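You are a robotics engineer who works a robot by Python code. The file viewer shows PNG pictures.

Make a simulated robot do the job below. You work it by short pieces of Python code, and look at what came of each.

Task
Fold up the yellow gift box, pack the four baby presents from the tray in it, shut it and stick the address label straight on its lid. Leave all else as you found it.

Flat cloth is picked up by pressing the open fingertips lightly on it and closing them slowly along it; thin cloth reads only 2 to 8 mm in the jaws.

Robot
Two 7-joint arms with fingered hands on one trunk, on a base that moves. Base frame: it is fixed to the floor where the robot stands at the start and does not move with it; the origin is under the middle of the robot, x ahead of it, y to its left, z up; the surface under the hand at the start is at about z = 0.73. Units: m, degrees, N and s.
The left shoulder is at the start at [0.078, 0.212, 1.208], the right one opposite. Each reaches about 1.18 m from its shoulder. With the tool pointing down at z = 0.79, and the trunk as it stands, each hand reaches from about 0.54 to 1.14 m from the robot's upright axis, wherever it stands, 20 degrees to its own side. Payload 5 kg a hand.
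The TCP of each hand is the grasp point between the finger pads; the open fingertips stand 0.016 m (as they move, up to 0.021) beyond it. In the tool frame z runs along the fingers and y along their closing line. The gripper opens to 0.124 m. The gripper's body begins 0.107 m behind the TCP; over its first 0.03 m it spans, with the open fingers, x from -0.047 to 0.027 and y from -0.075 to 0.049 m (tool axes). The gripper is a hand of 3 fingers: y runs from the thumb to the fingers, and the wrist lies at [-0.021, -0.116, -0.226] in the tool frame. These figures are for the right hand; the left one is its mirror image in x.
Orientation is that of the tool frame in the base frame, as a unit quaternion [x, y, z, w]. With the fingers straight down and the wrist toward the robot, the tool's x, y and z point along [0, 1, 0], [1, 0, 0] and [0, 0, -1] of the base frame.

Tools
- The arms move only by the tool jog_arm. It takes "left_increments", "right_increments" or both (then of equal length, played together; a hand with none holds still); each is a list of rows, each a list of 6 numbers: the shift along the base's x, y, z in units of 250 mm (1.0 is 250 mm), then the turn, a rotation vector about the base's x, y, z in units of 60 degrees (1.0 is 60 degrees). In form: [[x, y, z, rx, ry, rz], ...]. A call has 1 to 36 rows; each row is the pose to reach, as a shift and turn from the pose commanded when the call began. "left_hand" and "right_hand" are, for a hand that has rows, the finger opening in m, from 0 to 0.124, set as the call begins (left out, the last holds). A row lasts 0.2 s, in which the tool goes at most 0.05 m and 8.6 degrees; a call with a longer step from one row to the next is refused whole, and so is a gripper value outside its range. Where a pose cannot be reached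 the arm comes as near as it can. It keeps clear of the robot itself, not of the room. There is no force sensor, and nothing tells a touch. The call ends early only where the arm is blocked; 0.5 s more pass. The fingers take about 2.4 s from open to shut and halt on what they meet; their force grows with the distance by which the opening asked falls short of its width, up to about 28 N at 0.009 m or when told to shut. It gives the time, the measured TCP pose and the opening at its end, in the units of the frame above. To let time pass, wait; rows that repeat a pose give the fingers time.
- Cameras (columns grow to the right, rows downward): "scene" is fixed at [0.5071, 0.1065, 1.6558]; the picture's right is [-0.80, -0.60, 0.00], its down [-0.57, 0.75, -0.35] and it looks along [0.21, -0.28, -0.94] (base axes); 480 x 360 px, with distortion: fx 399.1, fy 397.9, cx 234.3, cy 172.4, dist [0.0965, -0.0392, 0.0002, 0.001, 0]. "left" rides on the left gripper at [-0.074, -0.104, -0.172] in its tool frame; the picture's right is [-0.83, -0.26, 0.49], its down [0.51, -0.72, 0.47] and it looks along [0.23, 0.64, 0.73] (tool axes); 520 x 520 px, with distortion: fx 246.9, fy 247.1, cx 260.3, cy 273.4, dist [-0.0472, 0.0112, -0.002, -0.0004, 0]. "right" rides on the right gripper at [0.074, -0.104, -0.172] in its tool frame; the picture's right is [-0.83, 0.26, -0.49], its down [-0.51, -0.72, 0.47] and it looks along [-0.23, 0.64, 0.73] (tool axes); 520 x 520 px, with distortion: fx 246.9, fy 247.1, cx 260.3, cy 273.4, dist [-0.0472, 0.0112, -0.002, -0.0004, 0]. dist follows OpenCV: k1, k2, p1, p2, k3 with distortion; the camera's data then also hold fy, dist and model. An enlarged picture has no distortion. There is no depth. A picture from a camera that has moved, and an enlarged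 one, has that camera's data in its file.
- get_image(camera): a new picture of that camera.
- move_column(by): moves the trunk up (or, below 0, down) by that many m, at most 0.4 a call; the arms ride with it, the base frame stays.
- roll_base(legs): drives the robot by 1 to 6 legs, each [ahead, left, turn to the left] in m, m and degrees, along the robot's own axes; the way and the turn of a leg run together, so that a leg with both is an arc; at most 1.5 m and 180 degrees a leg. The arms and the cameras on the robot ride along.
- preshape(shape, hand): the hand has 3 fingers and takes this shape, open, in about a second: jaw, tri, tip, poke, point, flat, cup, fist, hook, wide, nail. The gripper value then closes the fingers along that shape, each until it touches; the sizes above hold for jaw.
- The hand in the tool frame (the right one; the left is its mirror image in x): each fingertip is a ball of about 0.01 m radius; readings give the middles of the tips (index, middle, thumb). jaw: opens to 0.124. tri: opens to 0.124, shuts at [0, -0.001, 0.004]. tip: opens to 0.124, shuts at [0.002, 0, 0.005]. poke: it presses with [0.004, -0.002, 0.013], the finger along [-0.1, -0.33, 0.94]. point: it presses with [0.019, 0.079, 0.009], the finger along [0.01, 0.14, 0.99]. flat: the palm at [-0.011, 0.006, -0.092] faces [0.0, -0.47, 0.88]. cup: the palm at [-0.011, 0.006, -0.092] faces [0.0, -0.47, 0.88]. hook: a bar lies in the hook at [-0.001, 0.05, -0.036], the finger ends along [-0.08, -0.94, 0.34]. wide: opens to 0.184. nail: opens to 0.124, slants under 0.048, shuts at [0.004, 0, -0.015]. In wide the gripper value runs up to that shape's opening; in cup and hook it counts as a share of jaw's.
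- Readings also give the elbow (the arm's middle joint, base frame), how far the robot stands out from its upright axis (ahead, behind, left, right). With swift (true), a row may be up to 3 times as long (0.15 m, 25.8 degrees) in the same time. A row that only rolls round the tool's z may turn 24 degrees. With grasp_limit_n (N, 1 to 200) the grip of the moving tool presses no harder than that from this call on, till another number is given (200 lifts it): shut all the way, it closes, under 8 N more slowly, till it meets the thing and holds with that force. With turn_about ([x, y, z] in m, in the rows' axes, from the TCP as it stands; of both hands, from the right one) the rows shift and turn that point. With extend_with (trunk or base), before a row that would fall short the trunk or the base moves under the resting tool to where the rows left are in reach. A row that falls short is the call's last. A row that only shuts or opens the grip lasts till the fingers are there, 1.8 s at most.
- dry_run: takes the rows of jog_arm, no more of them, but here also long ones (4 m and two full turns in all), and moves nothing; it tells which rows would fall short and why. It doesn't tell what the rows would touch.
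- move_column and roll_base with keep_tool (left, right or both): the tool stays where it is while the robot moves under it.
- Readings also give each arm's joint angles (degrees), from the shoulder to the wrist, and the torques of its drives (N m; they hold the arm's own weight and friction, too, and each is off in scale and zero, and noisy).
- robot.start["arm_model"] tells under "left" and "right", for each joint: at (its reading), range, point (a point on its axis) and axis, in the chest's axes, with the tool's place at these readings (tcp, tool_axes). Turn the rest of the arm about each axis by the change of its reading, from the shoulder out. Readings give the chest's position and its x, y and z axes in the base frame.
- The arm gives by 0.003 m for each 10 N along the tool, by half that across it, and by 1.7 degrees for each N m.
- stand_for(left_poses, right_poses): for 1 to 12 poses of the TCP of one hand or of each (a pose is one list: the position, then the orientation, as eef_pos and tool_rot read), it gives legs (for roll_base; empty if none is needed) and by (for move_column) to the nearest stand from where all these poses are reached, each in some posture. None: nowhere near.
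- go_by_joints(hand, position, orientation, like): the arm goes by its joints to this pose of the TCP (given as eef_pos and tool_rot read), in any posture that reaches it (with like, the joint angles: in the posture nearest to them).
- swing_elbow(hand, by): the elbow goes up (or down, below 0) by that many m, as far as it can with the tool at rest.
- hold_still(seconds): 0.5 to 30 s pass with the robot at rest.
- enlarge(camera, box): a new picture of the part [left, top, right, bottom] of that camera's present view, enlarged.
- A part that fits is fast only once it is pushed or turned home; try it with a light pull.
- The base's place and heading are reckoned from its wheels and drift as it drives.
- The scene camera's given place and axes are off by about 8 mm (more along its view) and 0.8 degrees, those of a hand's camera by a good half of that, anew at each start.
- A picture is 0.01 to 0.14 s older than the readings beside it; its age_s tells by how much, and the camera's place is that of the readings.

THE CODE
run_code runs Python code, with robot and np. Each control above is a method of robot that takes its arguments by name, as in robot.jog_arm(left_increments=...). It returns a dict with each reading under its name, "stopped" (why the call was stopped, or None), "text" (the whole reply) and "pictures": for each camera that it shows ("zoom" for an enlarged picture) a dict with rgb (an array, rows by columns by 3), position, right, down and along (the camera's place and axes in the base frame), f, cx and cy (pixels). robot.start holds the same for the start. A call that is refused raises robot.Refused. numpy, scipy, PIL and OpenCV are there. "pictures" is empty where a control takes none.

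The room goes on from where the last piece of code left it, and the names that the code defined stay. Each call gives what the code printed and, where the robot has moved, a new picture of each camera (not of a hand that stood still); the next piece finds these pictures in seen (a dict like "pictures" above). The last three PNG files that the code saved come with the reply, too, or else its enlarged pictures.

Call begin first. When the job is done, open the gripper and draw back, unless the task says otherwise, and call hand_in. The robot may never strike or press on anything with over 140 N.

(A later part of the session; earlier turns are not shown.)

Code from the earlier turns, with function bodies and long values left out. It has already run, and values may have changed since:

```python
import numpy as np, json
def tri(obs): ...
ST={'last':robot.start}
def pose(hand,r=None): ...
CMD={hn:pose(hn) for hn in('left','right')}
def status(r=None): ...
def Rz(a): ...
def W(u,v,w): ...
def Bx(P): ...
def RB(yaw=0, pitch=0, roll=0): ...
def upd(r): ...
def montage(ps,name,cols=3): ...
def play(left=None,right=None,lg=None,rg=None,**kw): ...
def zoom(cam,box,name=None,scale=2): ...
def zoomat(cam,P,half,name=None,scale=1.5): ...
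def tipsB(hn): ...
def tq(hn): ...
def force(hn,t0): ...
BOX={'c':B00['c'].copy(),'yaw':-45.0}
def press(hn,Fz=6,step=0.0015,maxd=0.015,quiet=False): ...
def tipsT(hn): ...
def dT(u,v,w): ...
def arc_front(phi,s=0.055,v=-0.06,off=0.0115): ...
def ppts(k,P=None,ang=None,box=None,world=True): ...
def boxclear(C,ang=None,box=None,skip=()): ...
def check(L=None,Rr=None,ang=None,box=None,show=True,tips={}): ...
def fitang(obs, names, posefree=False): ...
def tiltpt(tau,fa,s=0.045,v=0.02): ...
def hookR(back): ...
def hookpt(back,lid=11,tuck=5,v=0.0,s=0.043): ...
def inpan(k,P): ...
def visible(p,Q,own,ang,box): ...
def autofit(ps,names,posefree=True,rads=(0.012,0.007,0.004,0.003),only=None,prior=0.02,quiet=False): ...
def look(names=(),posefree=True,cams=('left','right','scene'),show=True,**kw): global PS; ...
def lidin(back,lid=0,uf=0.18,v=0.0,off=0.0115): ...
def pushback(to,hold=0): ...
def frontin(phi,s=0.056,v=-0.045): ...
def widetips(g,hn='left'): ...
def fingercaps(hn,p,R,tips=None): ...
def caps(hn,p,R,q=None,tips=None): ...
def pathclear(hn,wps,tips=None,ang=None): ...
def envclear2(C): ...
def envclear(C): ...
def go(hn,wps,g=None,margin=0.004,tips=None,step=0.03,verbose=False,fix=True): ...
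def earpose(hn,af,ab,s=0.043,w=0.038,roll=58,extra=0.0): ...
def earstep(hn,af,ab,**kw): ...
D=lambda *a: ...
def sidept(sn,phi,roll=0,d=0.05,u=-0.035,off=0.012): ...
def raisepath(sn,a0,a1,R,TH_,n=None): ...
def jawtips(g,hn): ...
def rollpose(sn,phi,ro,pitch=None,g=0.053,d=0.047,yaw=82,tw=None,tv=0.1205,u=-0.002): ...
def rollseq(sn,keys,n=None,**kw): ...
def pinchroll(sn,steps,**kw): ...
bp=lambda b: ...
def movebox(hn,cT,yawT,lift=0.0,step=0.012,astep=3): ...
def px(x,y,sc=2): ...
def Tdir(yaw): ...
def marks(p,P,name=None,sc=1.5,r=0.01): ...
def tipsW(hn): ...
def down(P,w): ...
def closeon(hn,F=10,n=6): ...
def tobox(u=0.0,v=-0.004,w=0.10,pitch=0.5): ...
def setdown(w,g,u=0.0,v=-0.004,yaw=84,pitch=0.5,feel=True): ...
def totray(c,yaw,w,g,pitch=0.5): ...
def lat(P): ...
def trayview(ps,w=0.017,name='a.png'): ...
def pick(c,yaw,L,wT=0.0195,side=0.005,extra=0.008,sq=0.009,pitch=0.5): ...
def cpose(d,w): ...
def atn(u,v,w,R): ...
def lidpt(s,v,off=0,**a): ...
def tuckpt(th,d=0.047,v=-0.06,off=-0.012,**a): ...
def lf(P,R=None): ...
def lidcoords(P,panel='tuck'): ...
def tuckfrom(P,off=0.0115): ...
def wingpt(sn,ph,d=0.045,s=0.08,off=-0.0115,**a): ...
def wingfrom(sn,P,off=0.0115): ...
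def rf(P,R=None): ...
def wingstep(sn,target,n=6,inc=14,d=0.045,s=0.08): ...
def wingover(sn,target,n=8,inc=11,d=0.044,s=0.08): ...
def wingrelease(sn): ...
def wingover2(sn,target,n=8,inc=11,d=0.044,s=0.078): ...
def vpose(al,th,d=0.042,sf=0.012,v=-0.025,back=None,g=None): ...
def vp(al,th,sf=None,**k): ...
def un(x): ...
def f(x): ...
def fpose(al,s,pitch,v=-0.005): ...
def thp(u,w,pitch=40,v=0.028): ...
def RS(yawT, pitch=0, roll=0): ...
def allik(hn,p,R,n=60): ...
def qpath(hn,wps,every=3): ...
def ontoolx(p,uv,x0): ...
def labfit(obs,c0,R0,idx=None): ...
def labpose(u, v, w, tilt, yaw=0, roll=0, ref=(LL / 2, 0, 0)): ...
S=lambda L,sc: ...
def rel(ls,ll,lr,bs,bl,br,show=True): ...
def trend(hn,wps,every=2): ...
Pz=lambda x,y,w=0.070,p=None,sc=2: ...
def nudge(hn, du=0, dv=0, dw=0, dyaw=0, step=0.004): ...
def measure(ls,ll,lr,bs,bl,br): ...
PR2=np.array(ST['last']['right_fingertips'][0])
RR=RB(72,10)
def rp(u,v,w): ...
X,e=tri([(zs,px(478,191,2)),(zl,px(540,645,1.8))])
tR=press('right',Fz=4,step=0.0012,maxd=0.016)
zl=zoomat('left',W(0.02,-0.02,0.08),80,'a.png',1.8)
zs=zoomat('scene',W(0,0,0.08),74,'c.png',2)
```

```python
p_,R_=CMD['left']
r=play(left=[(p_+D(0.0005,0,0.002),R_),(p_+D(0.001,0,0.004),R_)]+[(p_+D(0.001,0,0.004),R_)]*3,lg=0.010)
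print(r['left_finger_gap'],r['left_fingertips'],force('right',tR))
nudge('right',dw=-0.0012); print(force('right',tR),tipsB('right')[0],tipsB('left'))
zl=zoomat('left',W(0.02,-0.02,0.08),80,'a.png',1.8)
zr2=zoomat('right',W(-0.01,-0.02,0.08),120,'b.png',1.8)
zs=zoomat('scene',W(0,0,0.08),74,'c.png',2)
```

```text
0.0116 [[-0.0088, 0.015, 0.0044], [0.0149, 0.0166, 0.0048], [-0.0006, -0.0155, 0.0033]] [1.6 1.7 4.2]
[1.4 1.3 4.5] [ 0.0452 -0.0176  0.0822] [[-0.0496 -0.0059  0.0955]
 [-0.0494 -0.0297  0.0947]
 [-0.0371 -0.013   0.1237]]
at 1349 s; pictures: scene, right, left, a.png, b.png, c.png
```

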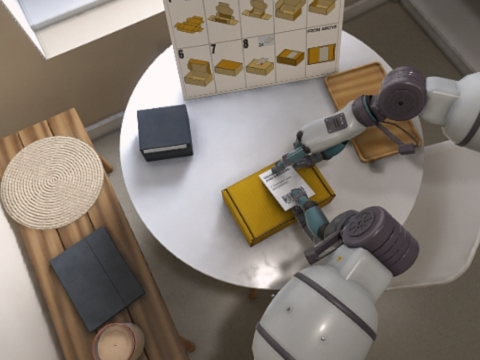

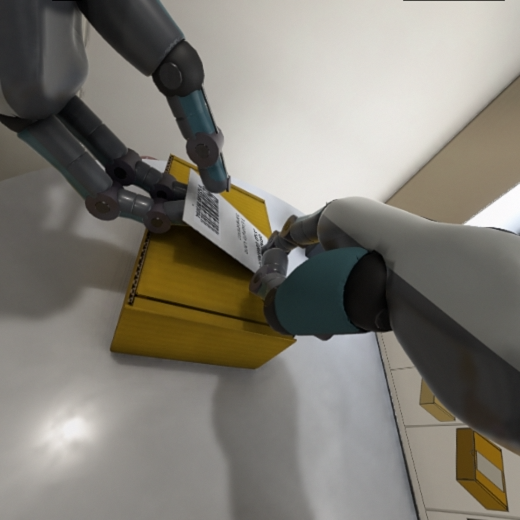

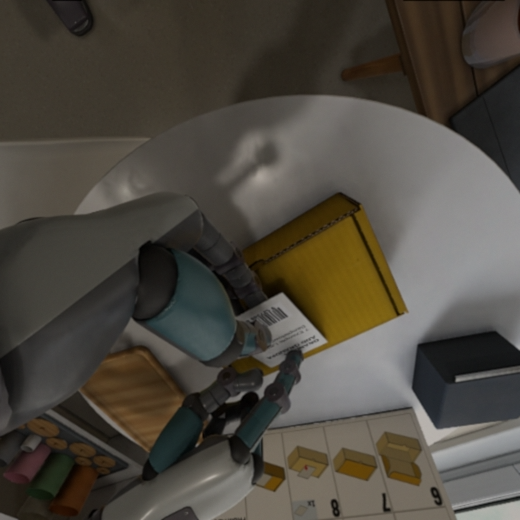

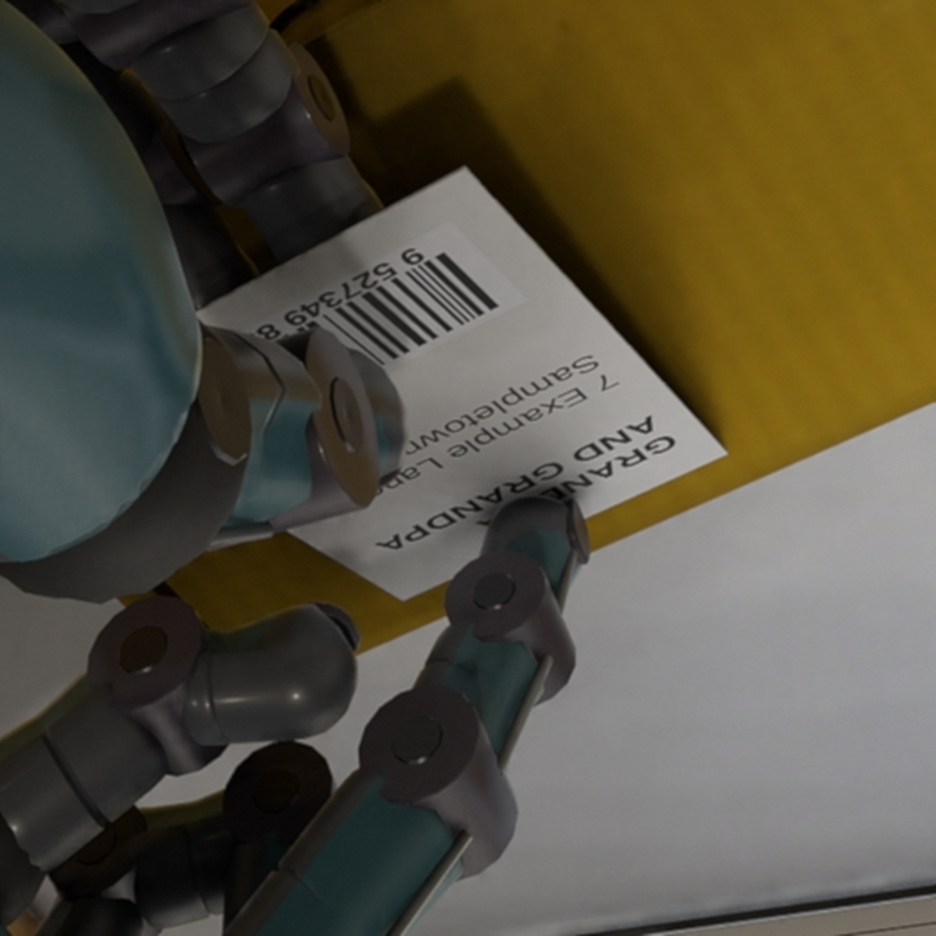

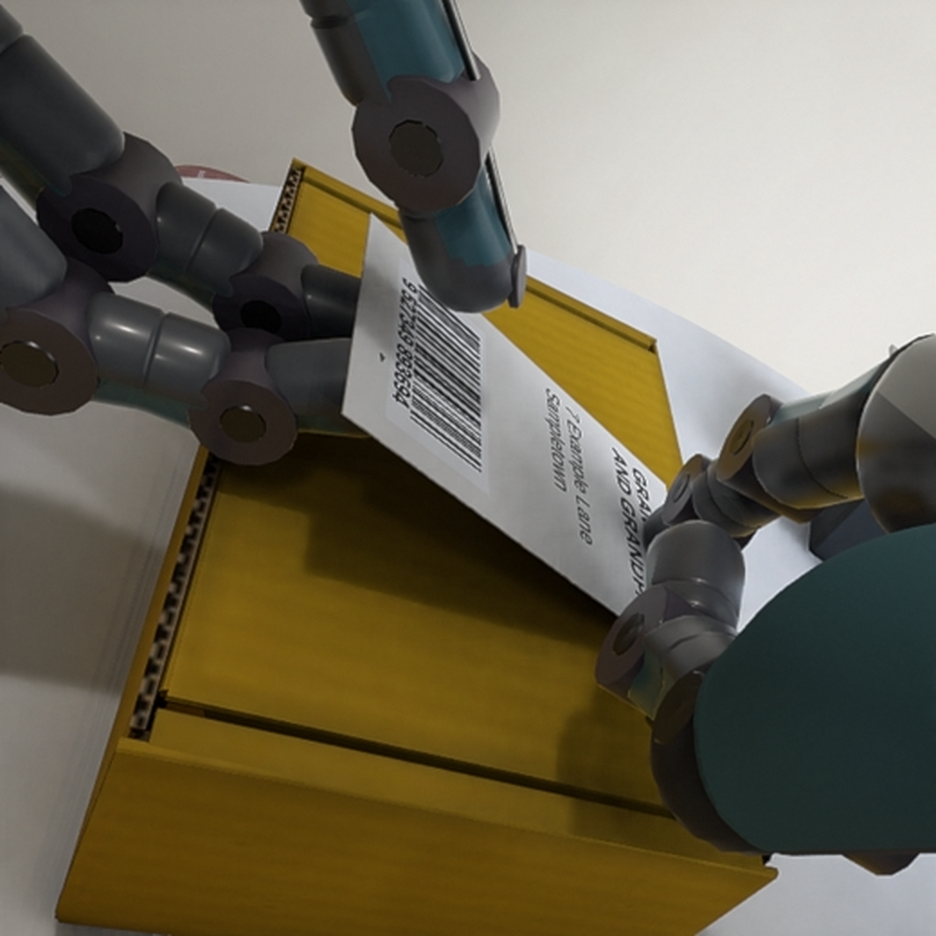

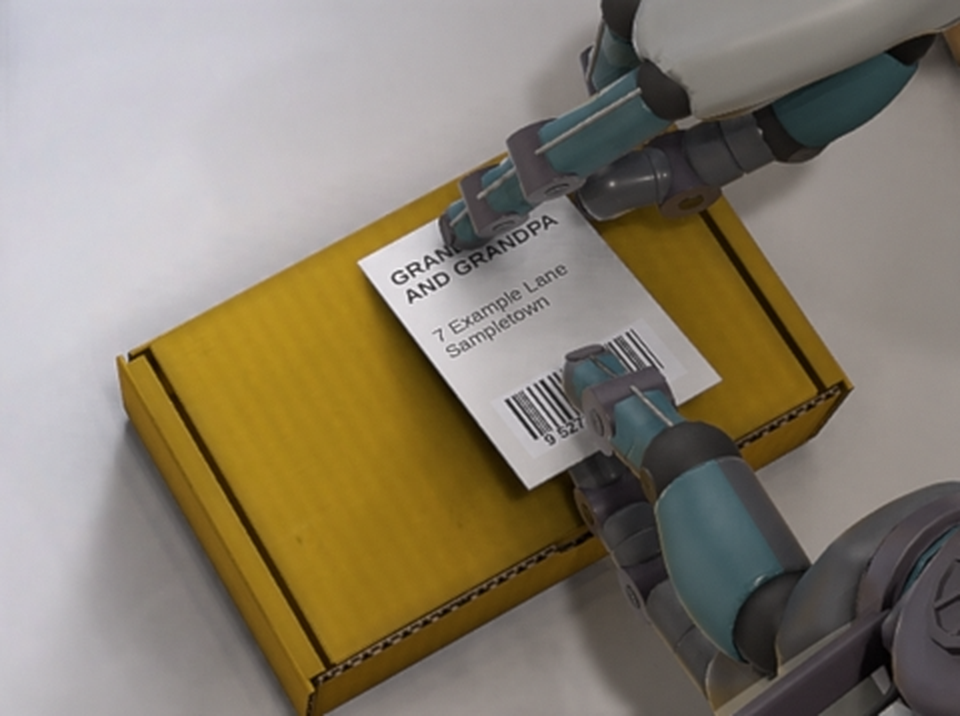

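```python
print('FL',Bx(Pz(359,262)).round(4))
for nm,uv in [('FL',(727,454)),('FR',(404,600)),('backedge1',(935,402)),('backedge2',(360,651))]: print(nm,Bx(Pz(*uv,0.068,zl,1.8)).round(4))
nudge('left',du=-0.005,dw=0.002,step=0.002); print(force('right',tR))
zr2=zoomat('right',W(-0.01,-0.02,0.08),120,'b.png',1.8)
zs=zoomat('scene',W(0,0,0.08),74,'c.png',2)
```

```text
FL [0.0556 0.0177 0.07  ]
FL [0.0573 0.0204 0.068 ]
FR [ 0.0578 -0.0565  0.068 ]
backedge1 [0.067 0.061 0.068]
backedge2 [ 0.0661 -0.073   0.068 ]
[1.9 1.5 5. ]
at 1350 s; pictures: scene, left, b.png, c.png
```

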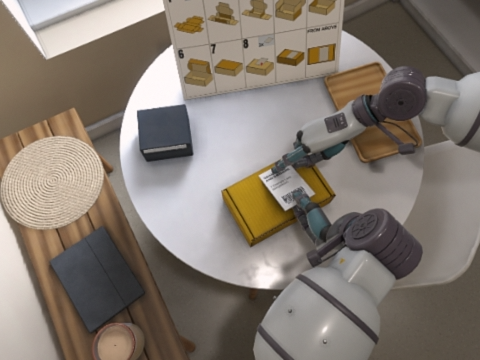

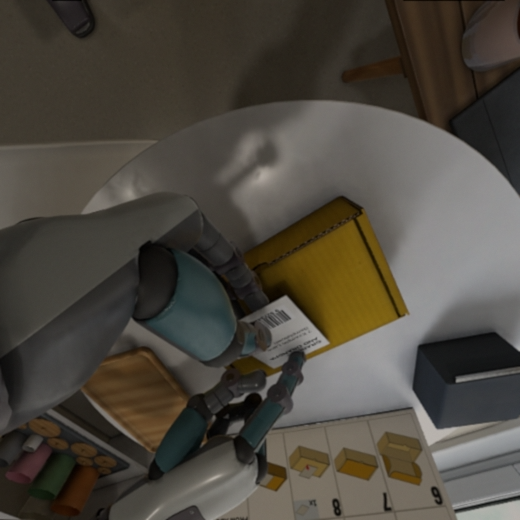

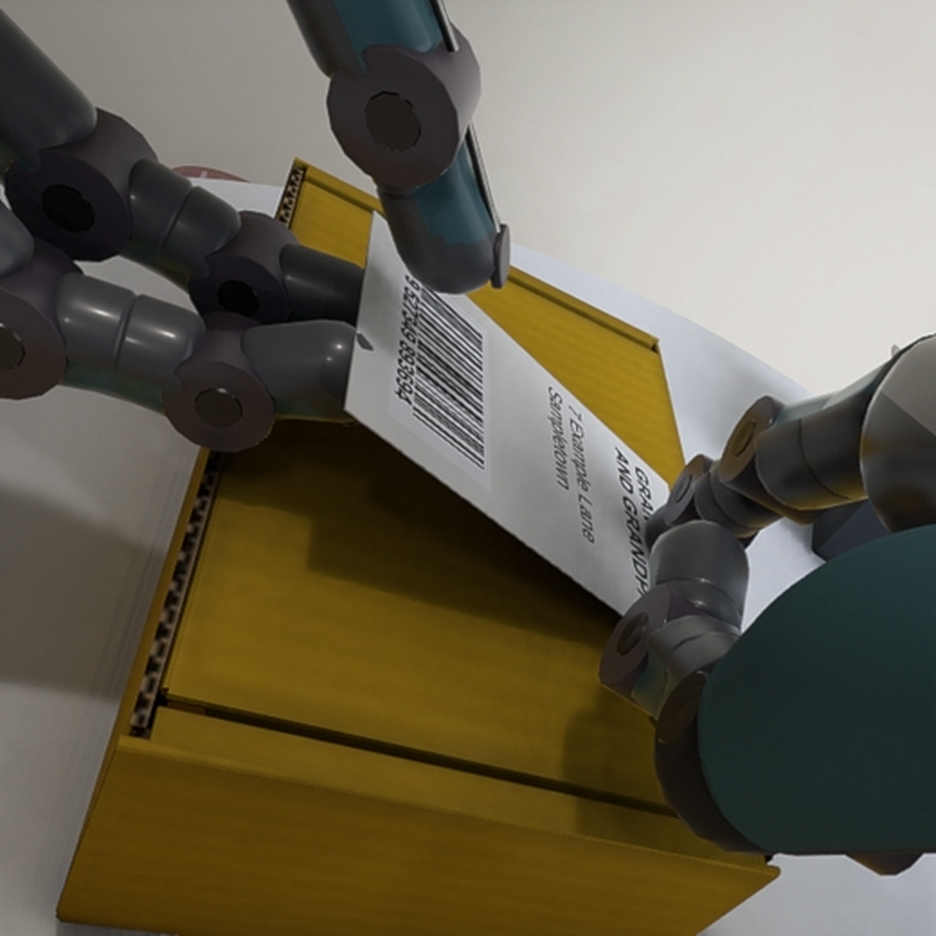

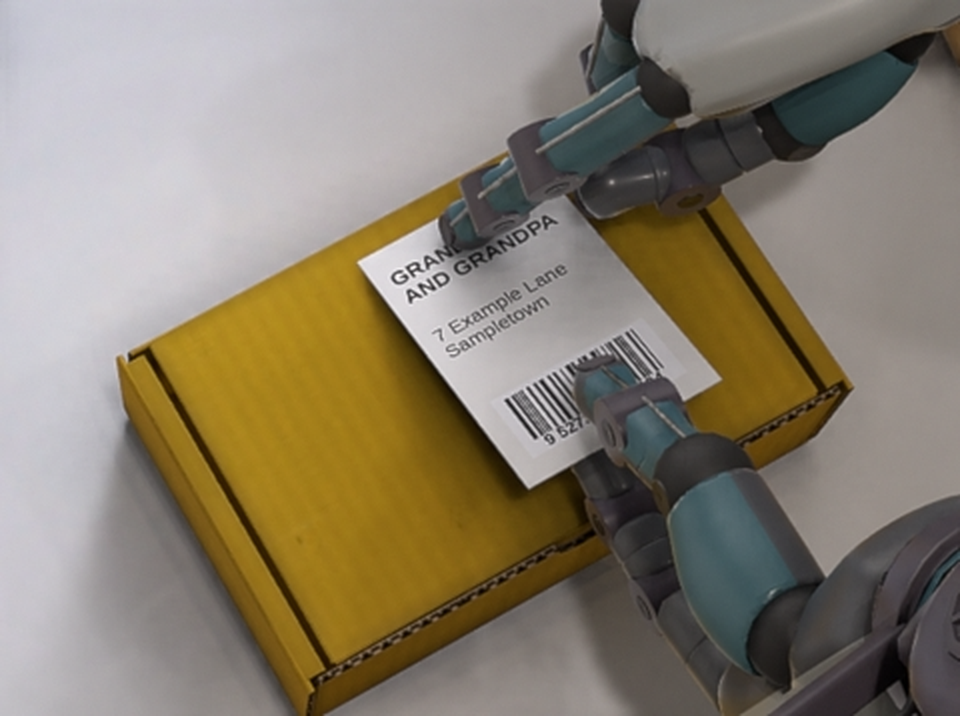

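```python
pl_,Rl_=CMD['left']; pr_,Rr_=CMD['right']
Lw=[(pl_+D(-0.004*k,0,0.0005*k),Rl_) for k in range(1,9)]
Rw_=[(pr_+D(0,0,-0.0012*min(1,k/3)),Rr_) for k in range(1,9)]
r=play(left=Lw,right=Rw_); print(force('right',tR),tipsB('right')[0],tipsB('left'))
zl=zoomat('left',W(0.0,-0.02,0.07),90,'a.png',1.8)
zr2=zoomat('right',W(-0.01,-0.02,0.08),120,'b.png',1.8)
zs=zoomat('scene',W(0,0,0.08),74,'c.png',2)
```

```text
[ 0.1 -0.3  3.3] [ 0.0443 -0.0196  0.0793] [[-0.084  -0.0055  0.1034]
 [-0.0831 -0.0291  0.1045]
 [-0.0715 -0.0126  0.1316]]
at 1352 s; pictures: scene, left, a.png, b.png, c.png
```

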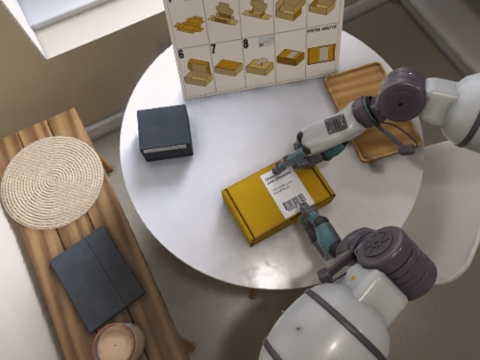

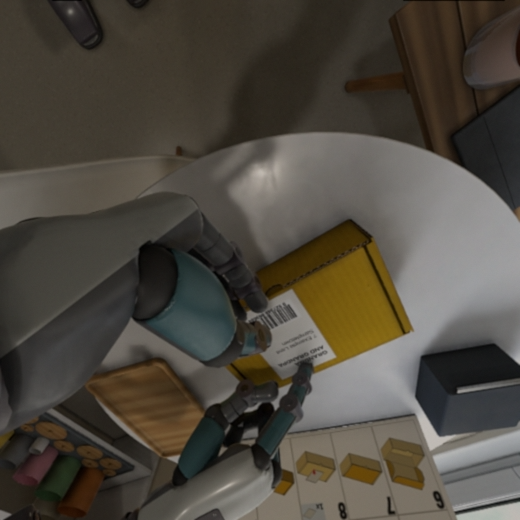

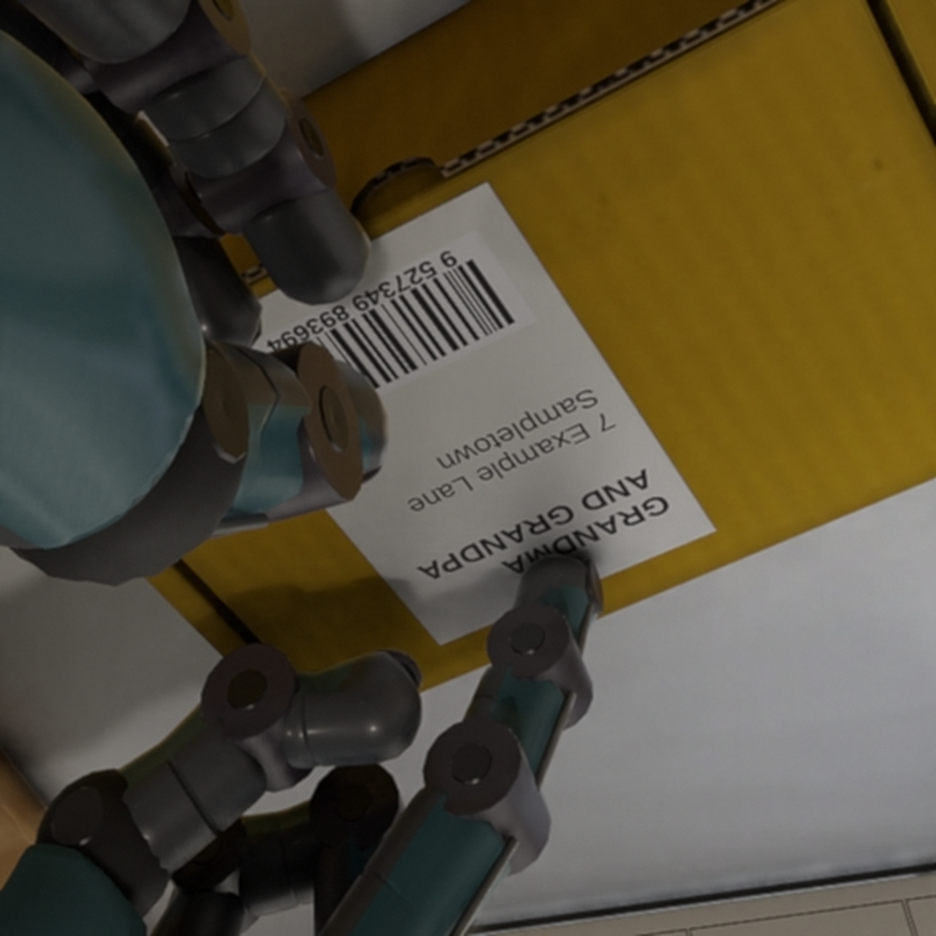

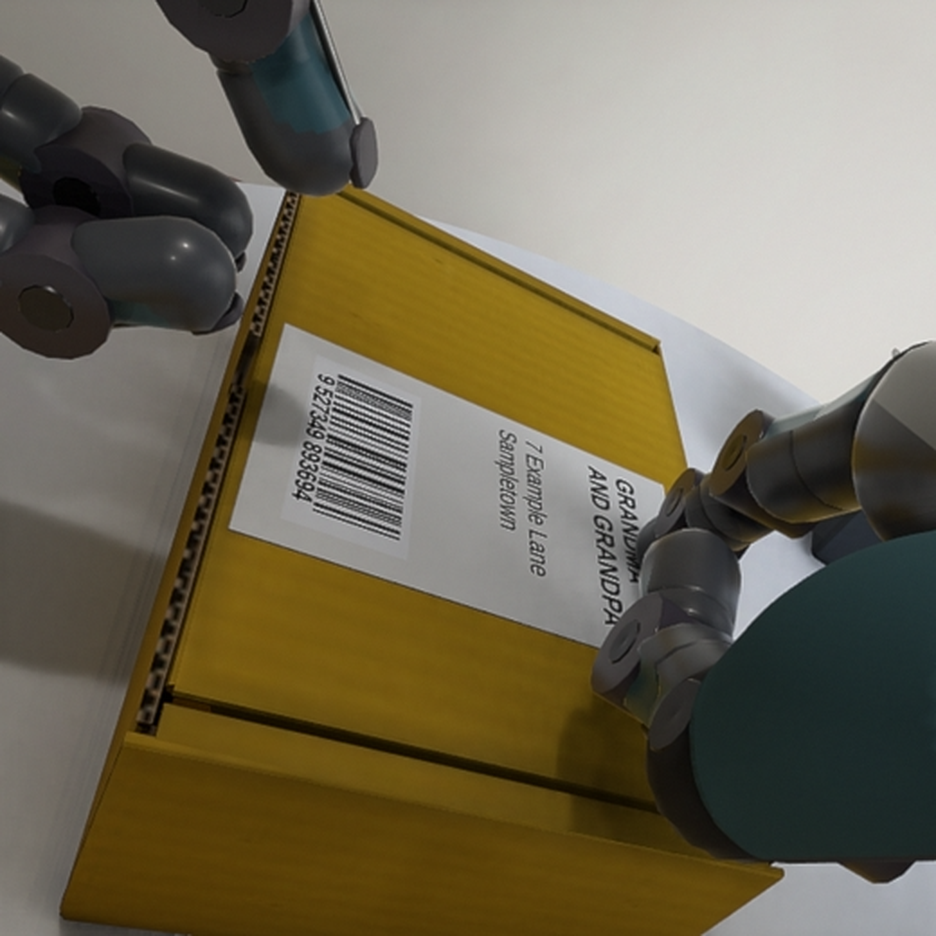

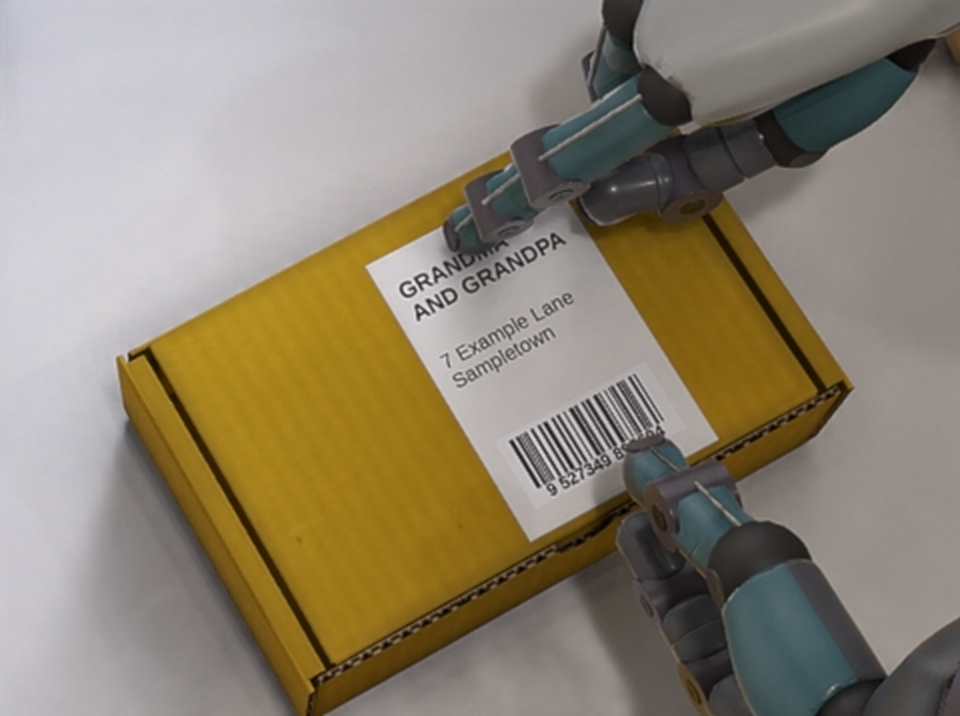

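```python
def labcheck(pts):
    L=np.array([Bx(Pz(*a)) for a in pts]); print(L.round(4)); return L
labcheck([(366,265),(719,441),(528,541)])
nudge('left',du=-0.03,dv=0.02,dw=0.025,step=0.015)
nudge('right',du=0.002,step=0.001); print(force('right',tR))
nudge('right',du=0.002,step=0.001); print(force('right',tR),tipsB('right')[0])
zl=zoomat('left',W(0.0,-0.02,0.07),90,'a.png',1.8)
zs2=zoom('scene',None,None) if False else zoomat('scene',W(0,0,0.08),74,'c.png',2)
```

```text
[[ 0.0534  0.0161  0.07  ]
 [-0.0628 -0.0581  0.07  ]
 [-0.0608  0.0182  0.07  ]]
[-0.5 -0.1  2.4]
[-1.3  0.3  2.9] [ 0.0478 -0.0161  0.0769]
at 1355 s; pictures: scene, right, left, a.png, c.png
```

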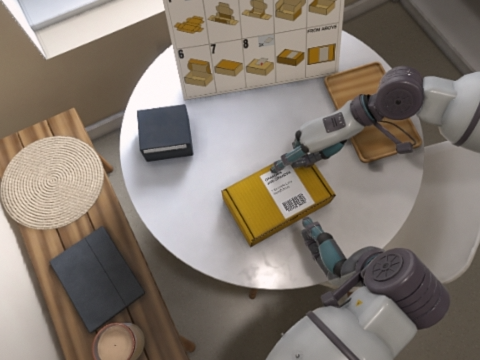

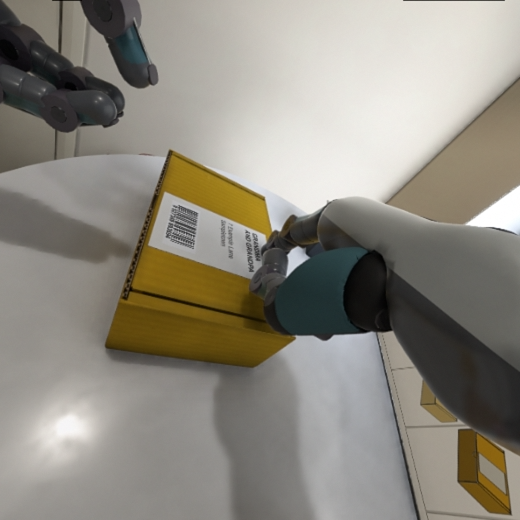

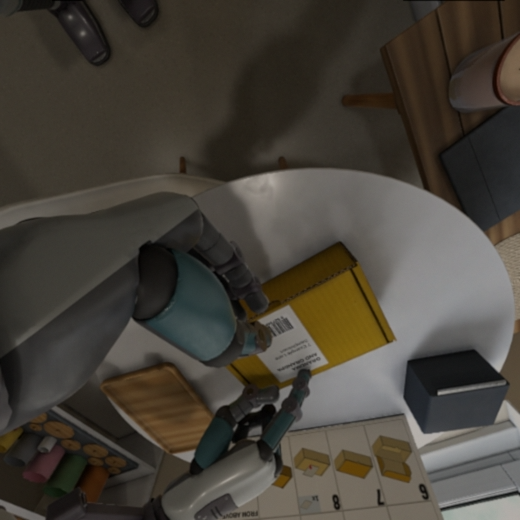

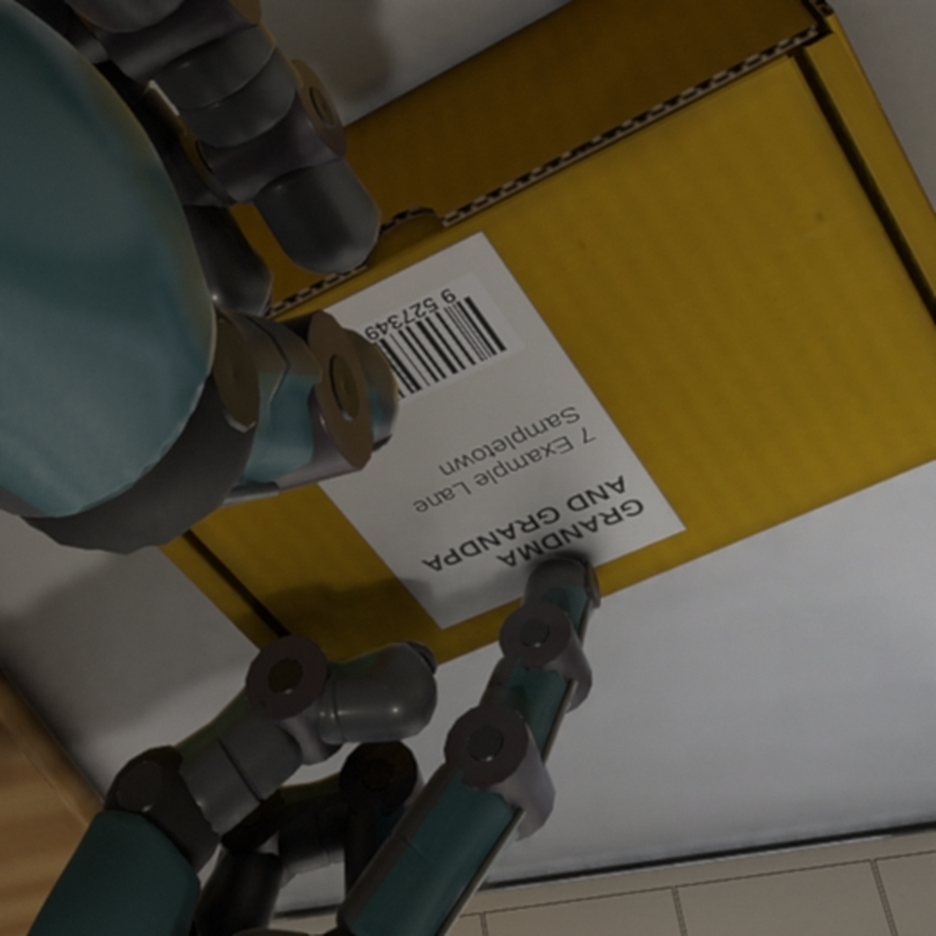

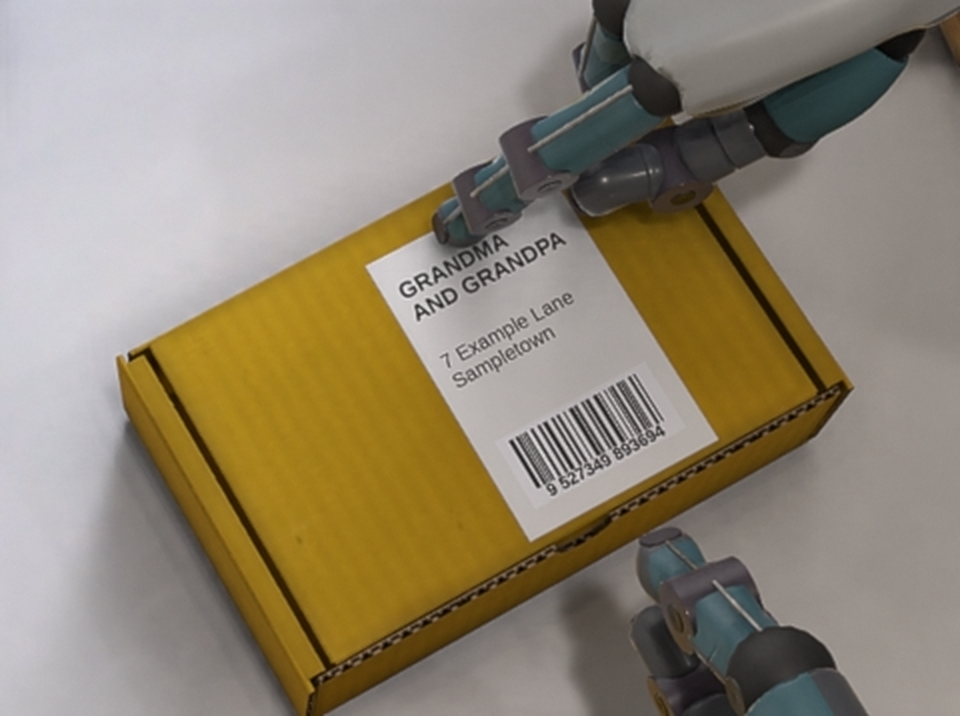

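```python
nudge('right',dw=0.02,step=0.01)
go('left',[(W(-0.10,0.06,0.17),RS(12,18)),(W(-0.05,0.17,0.17),RS(-10,15))],verbose=True,step=0.025)
def presslab(u,v,F=6,hold=1.0):
    go('right',[rp(u,v,0.100),rp(u,v,0.087)],margin=-0.01,step=0.015)
    t0_=tq('right'); log=[]
    for k in range(14):
        nudge('right',dw=-0.0012); f=force('right',t0_); w_=tipsB('right')[0][2]; log.append((round(float(w_),4),float(f[2])))
        if f[2]>=F or w_<0.0735: break
    upd(robot.hold_still(seconds=hold)); print((u,v),log,force('right',t0_))
presslab(-0.006,-0.019)
zl=zoomat('left',W(0.0,-0.0,0.06),80,'a.png',1.8)
zr2=zoomat('right',W(-0.01,-0.03,0.07),130,'b.png',1.8)
zs=zoomat('scene',W(0,0,0.08),74,'c.png',2)
```

```text
left box (0.066, 'index', 'front', 0) env (0.033, 'fore', 'wall') hands (np.float64(0.132), 'middle', 'thumb') ikerr 0.0 n 14
(-0.006, -0.019) [(0.0862, 0.7), (0.0844, 0.4), (0.0835, 1.0), (0.082, -0.0), (0.0815, -0.6), (0.0799, 1.1), (0.0785, 1.1), (0.077, 1.0), (0.0766, 2.0), (0.0757, 2.3), (0.0749, 1.4), (0.0751, 1.6), (0.0752, 2.9), (0.0745, 4.2)] [1.7 2.2 3.5]
at 1369 s; pictures: scene, right, left, a.png, b.png, c.png
```

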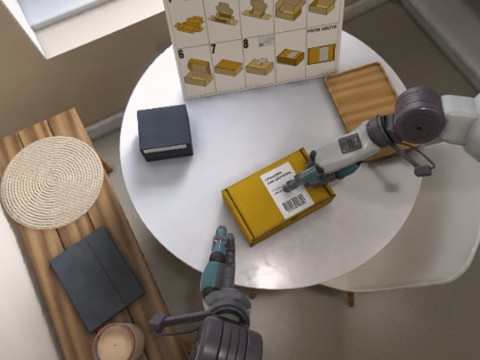

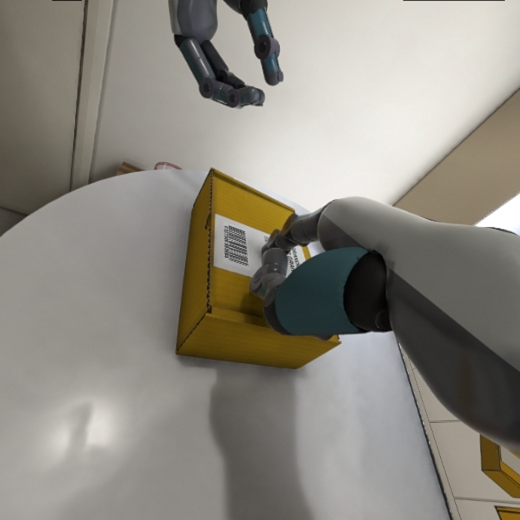

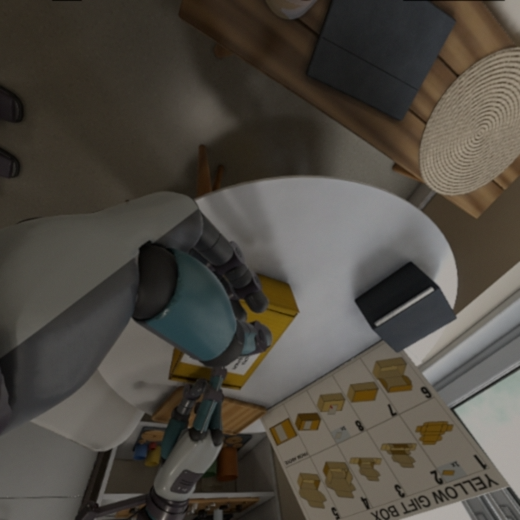

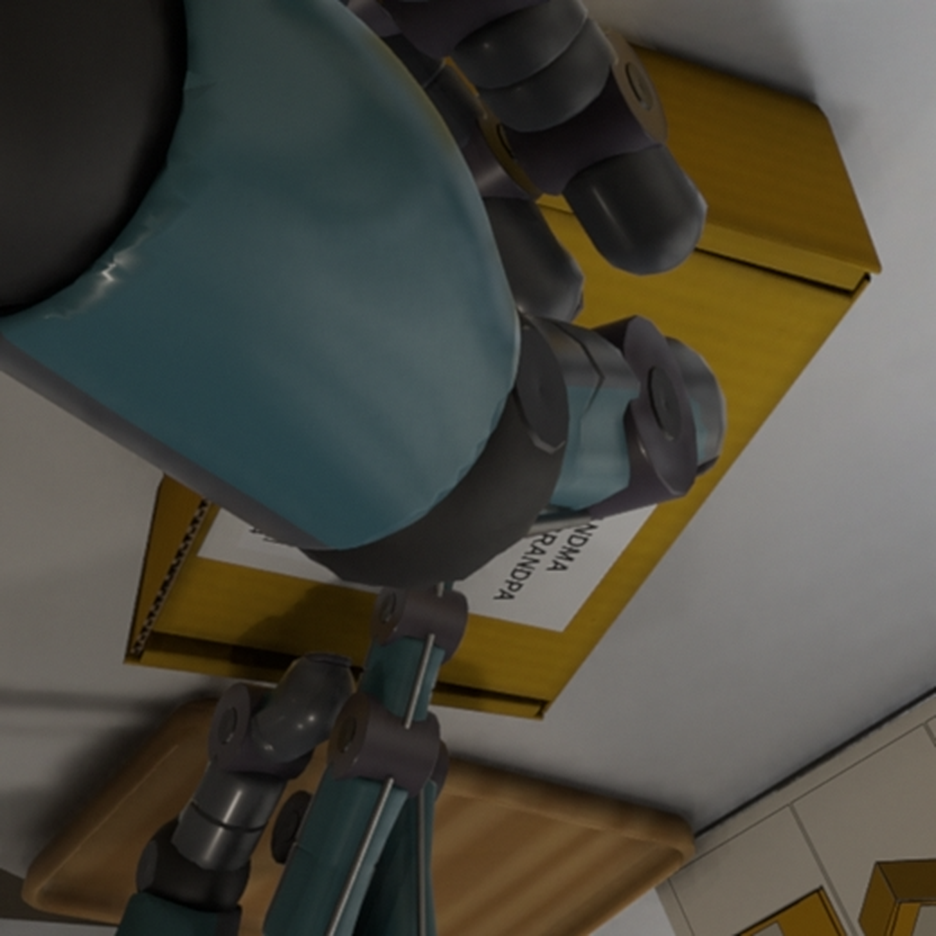

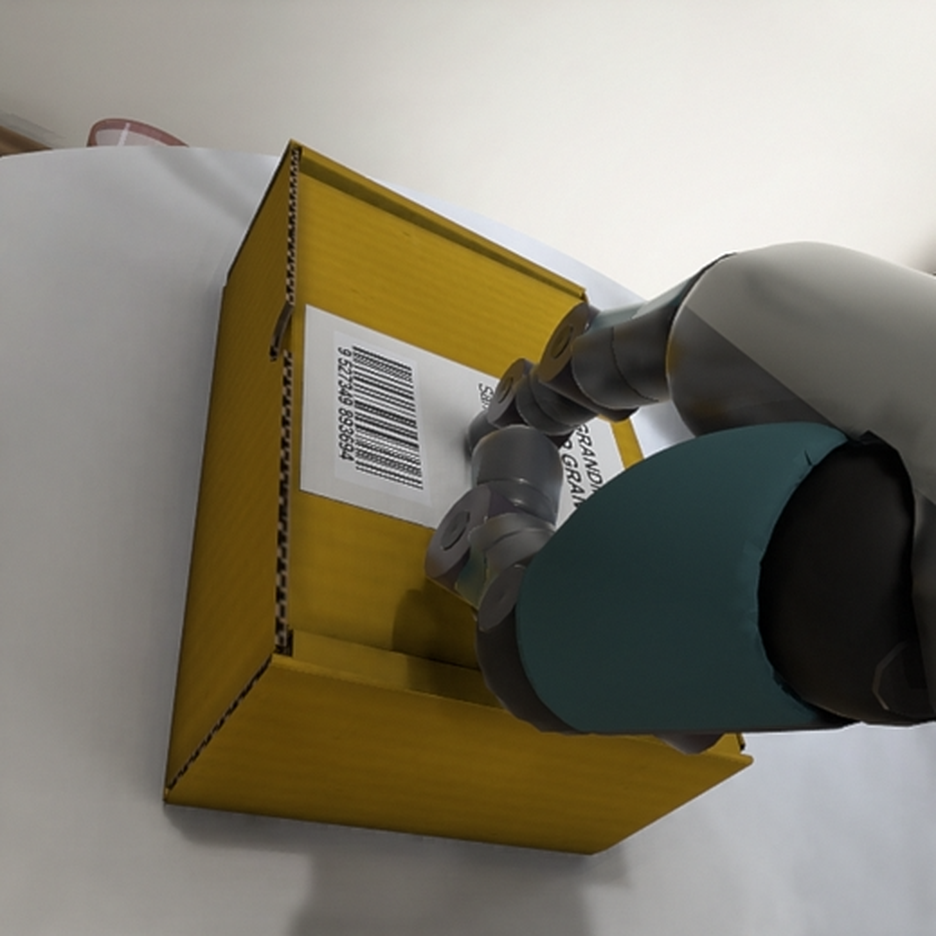

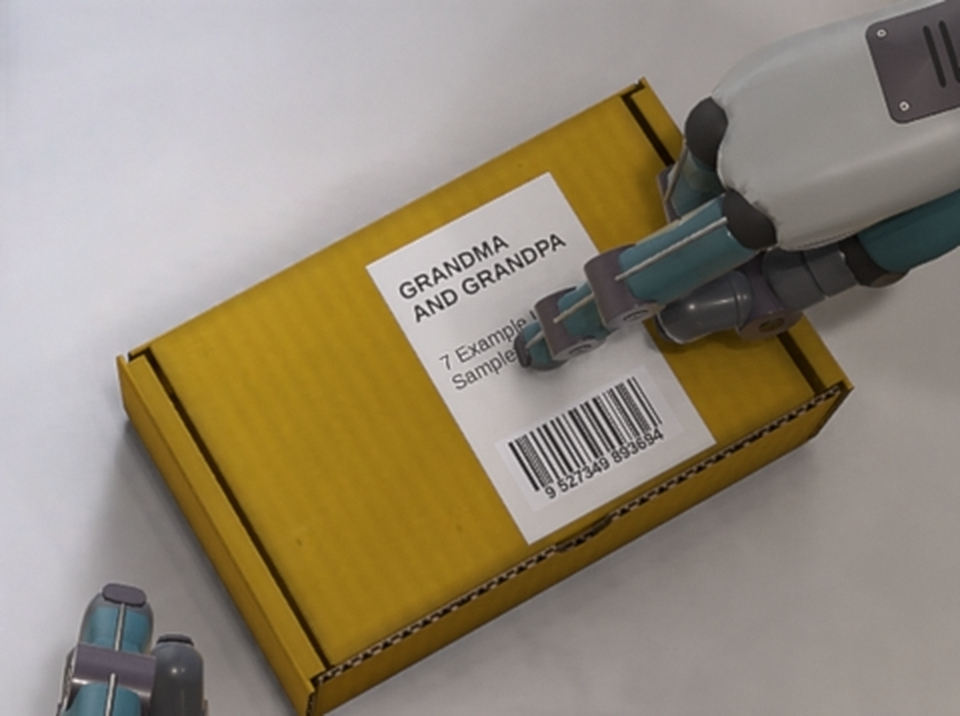

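```python
t1=tq('right')
for k in range(5):
    nudge('right',dw=-0.0012); f=force('right',t1); w_=tipsB('right')[0]; print(w_.round(4),f,ST['last']['right_fingertips'][0])
    if f[2]>=3.5 or w_[2]<0.072: break
upd(robot.hold_still(seconds=1.0))
zoomat('right',W(-0.03,-0.03,0.07),130,'a.png',1.8)
nudge('right',dw=0.012,step=0.003); nudge('right',dw=0.018,step=0.01)
upd(robot.hold_still(seconds=1.0))
zr2=zoomat('right',W(-0.03,-0.03,0.07),130,'b.png',1.8)
zs=zoomat('scene',W(0,0,0.08),74,'c.png',2)
```

```text
[-0.0046 -0.0195  0.0751] [-0.1 -0.6  1.2] [0.019, 0.0783, -0.0001]
[-0.0051 -0.0193  0.075 ] [-0.1 -1.2  4.1] [0.019, 0.0783, -0.0001]
at 1374 s; pictures: scene, right, a.png, b.png, c.png
```

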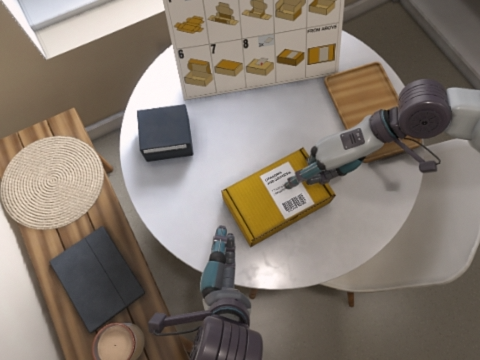

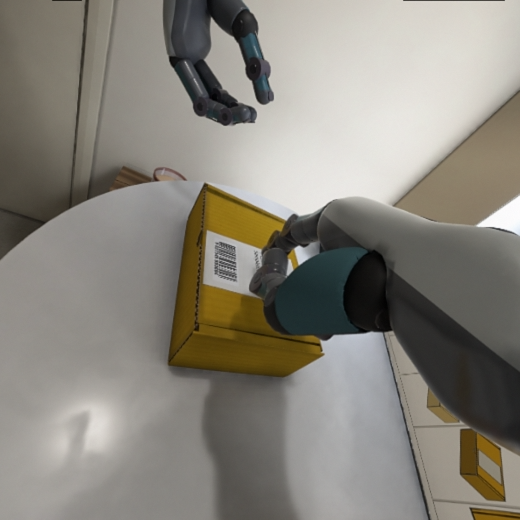

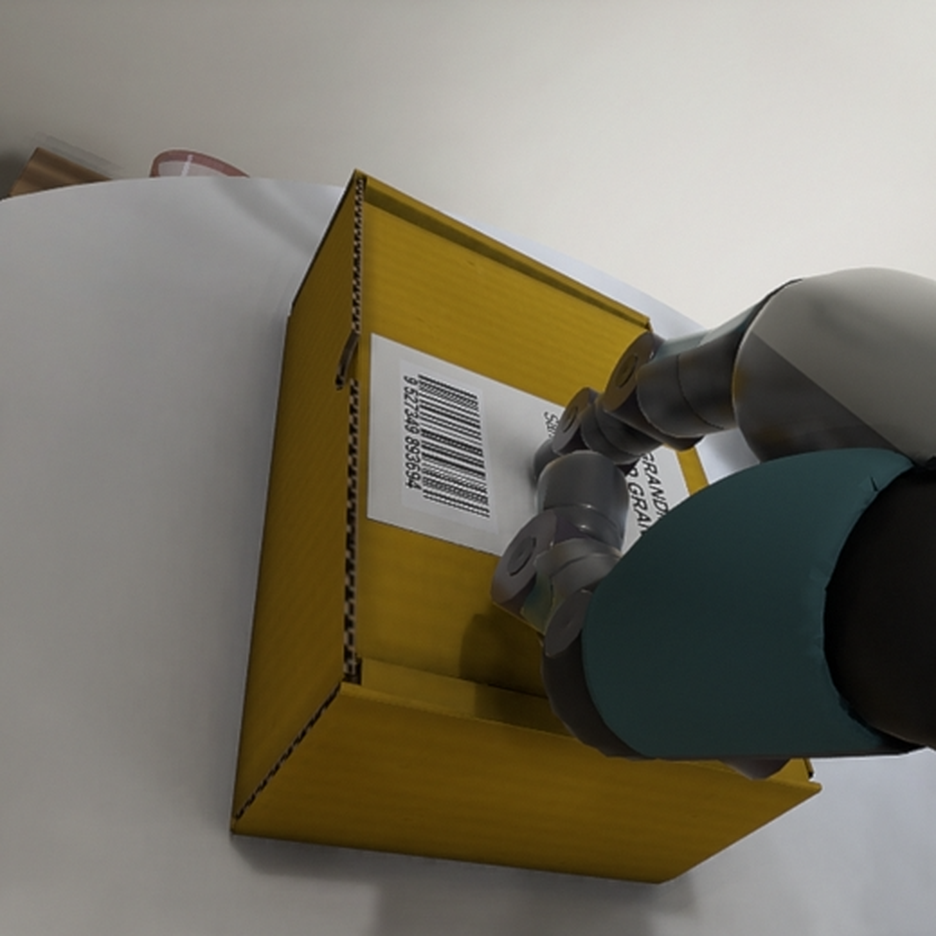

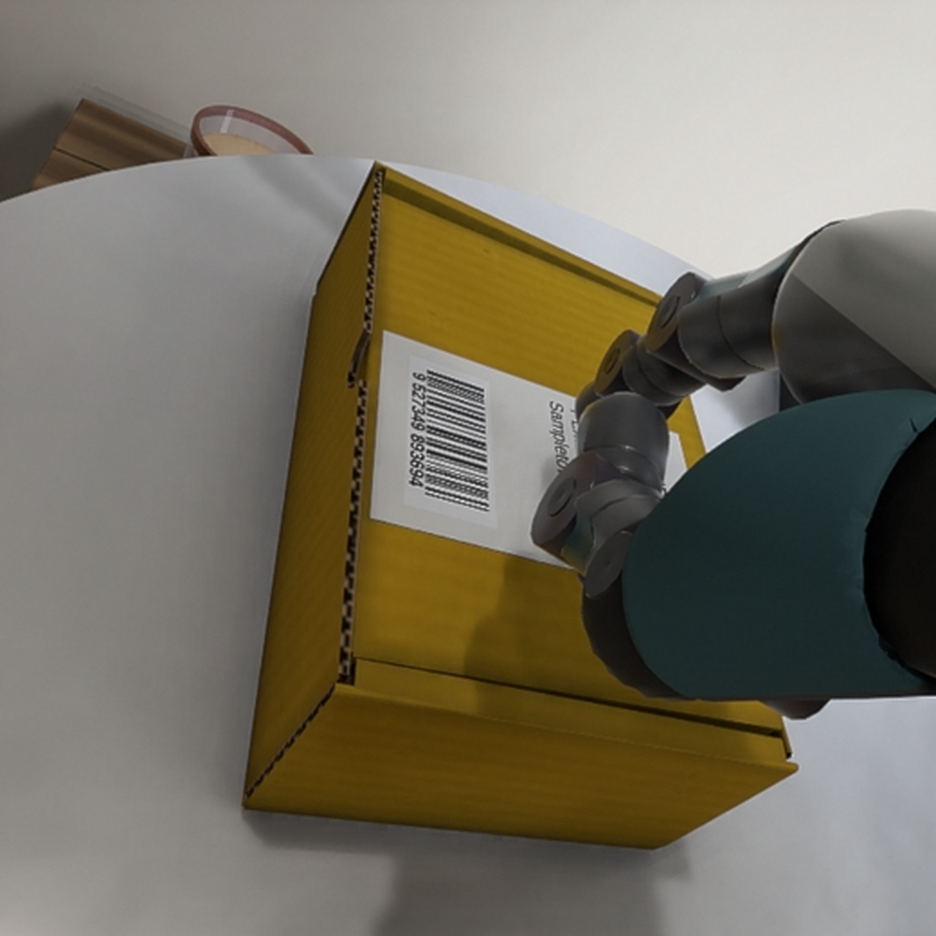

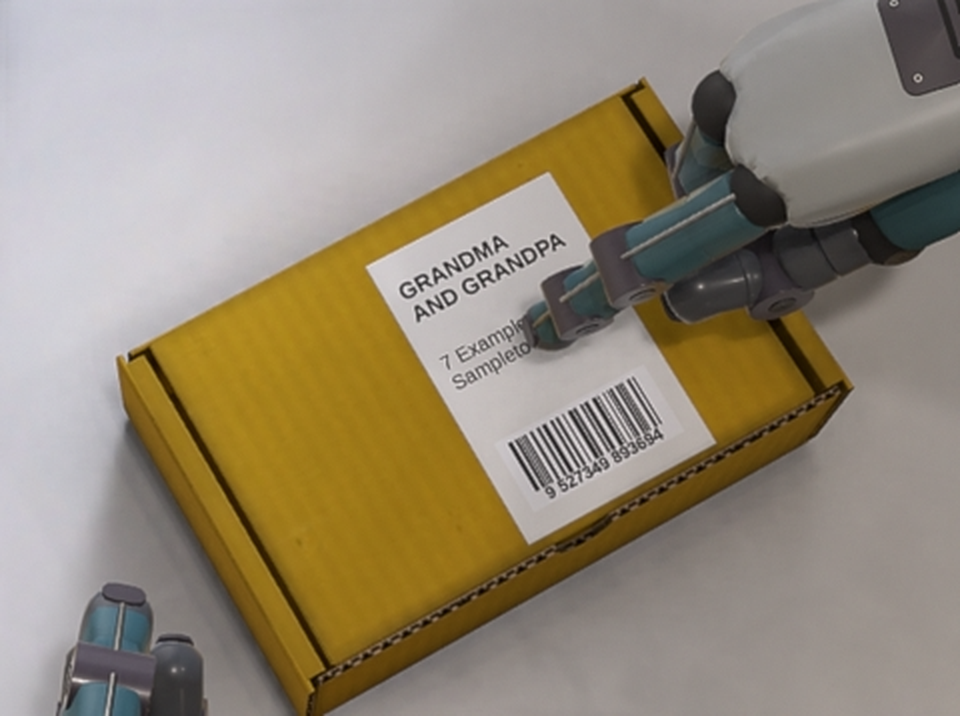

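```python
def presslab(u,v,F=6,hold=0.8):
    wc=0.0750+(u+0.005)*0.045   # tip height at the lid's stop
    go('right',[rp(u,v,0.100),rp(u,v,wc+0.007)],margin=-0.02,step=0.015)
    nudge('right',dw=-0.001)
    t0_=tq('right'); log=[]
    for k in range(14):
        nudge('right',dw=-0.0013); f=force('right',t0_); w_=tipsB('right')[0][2]; log.append((round(float(w_),4),float(f[2])))
        if f[2]>=F or w_<wc-0.004: break
    upd(robot.hold_still(seconds=hold)); print((u,v),log[-5:],force('right',t0_),tipsB('right')[0].round(4))
    pz=zoomat('scene',W(0,0,0.08),74,None,1)
    nudge('right',dw=0.008,step=0.004); go('right',[rp(u,v,0.100)],margin=-0.02,fix=False)
    return pz
ims=[presslab(u,v) for u,v in [(0.035,0.005),(0.035,-0.043),(-0.046,-0.041),(-0.046,0.006)]]
montage(ims,'a.png',2)
zr2=zoomat('right',W(-0.02,-0.03,0.07),130,'b.png',1.8)
```

```text
(0.035, 0.005) [(0.0782, 2.0), (0.0771, 3.5), (0.076, 4.6), (0.0755, 5.4), (0.0753, 6.0)] [1.6 3.1 5.3] [0.0336 0.004  0.0766]
(0.035, -0.043) [(0.076, 2.5), (0.0781, 3.2), (0.0761, 5.1), (0.0764, 5.9), (0.076, 6.8)] [2.4 2.4 7. ] [ 0.0364 -0.0417  0.0754]
(-0.046, -0.041) [(0.076, -0.7), (0.0744, 3.1), (0.0725, 3.2), (0.072, 4.5), (0.0735, 6.9)] [0.  1.7 6.6] [-0.0424 -0.0387  0.0737]
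(-0.046, 0.006) [(0.0745, 2.3), (0.0748, 4.1), (0.0729, 4.7), (0.0729, 5.9), (0.0724, 8.6)] [0.6 0.7 8.8] [-0.0475  0.008   0.0728]
at 1415 s; pictures: scene, right, a.png, b.png
```

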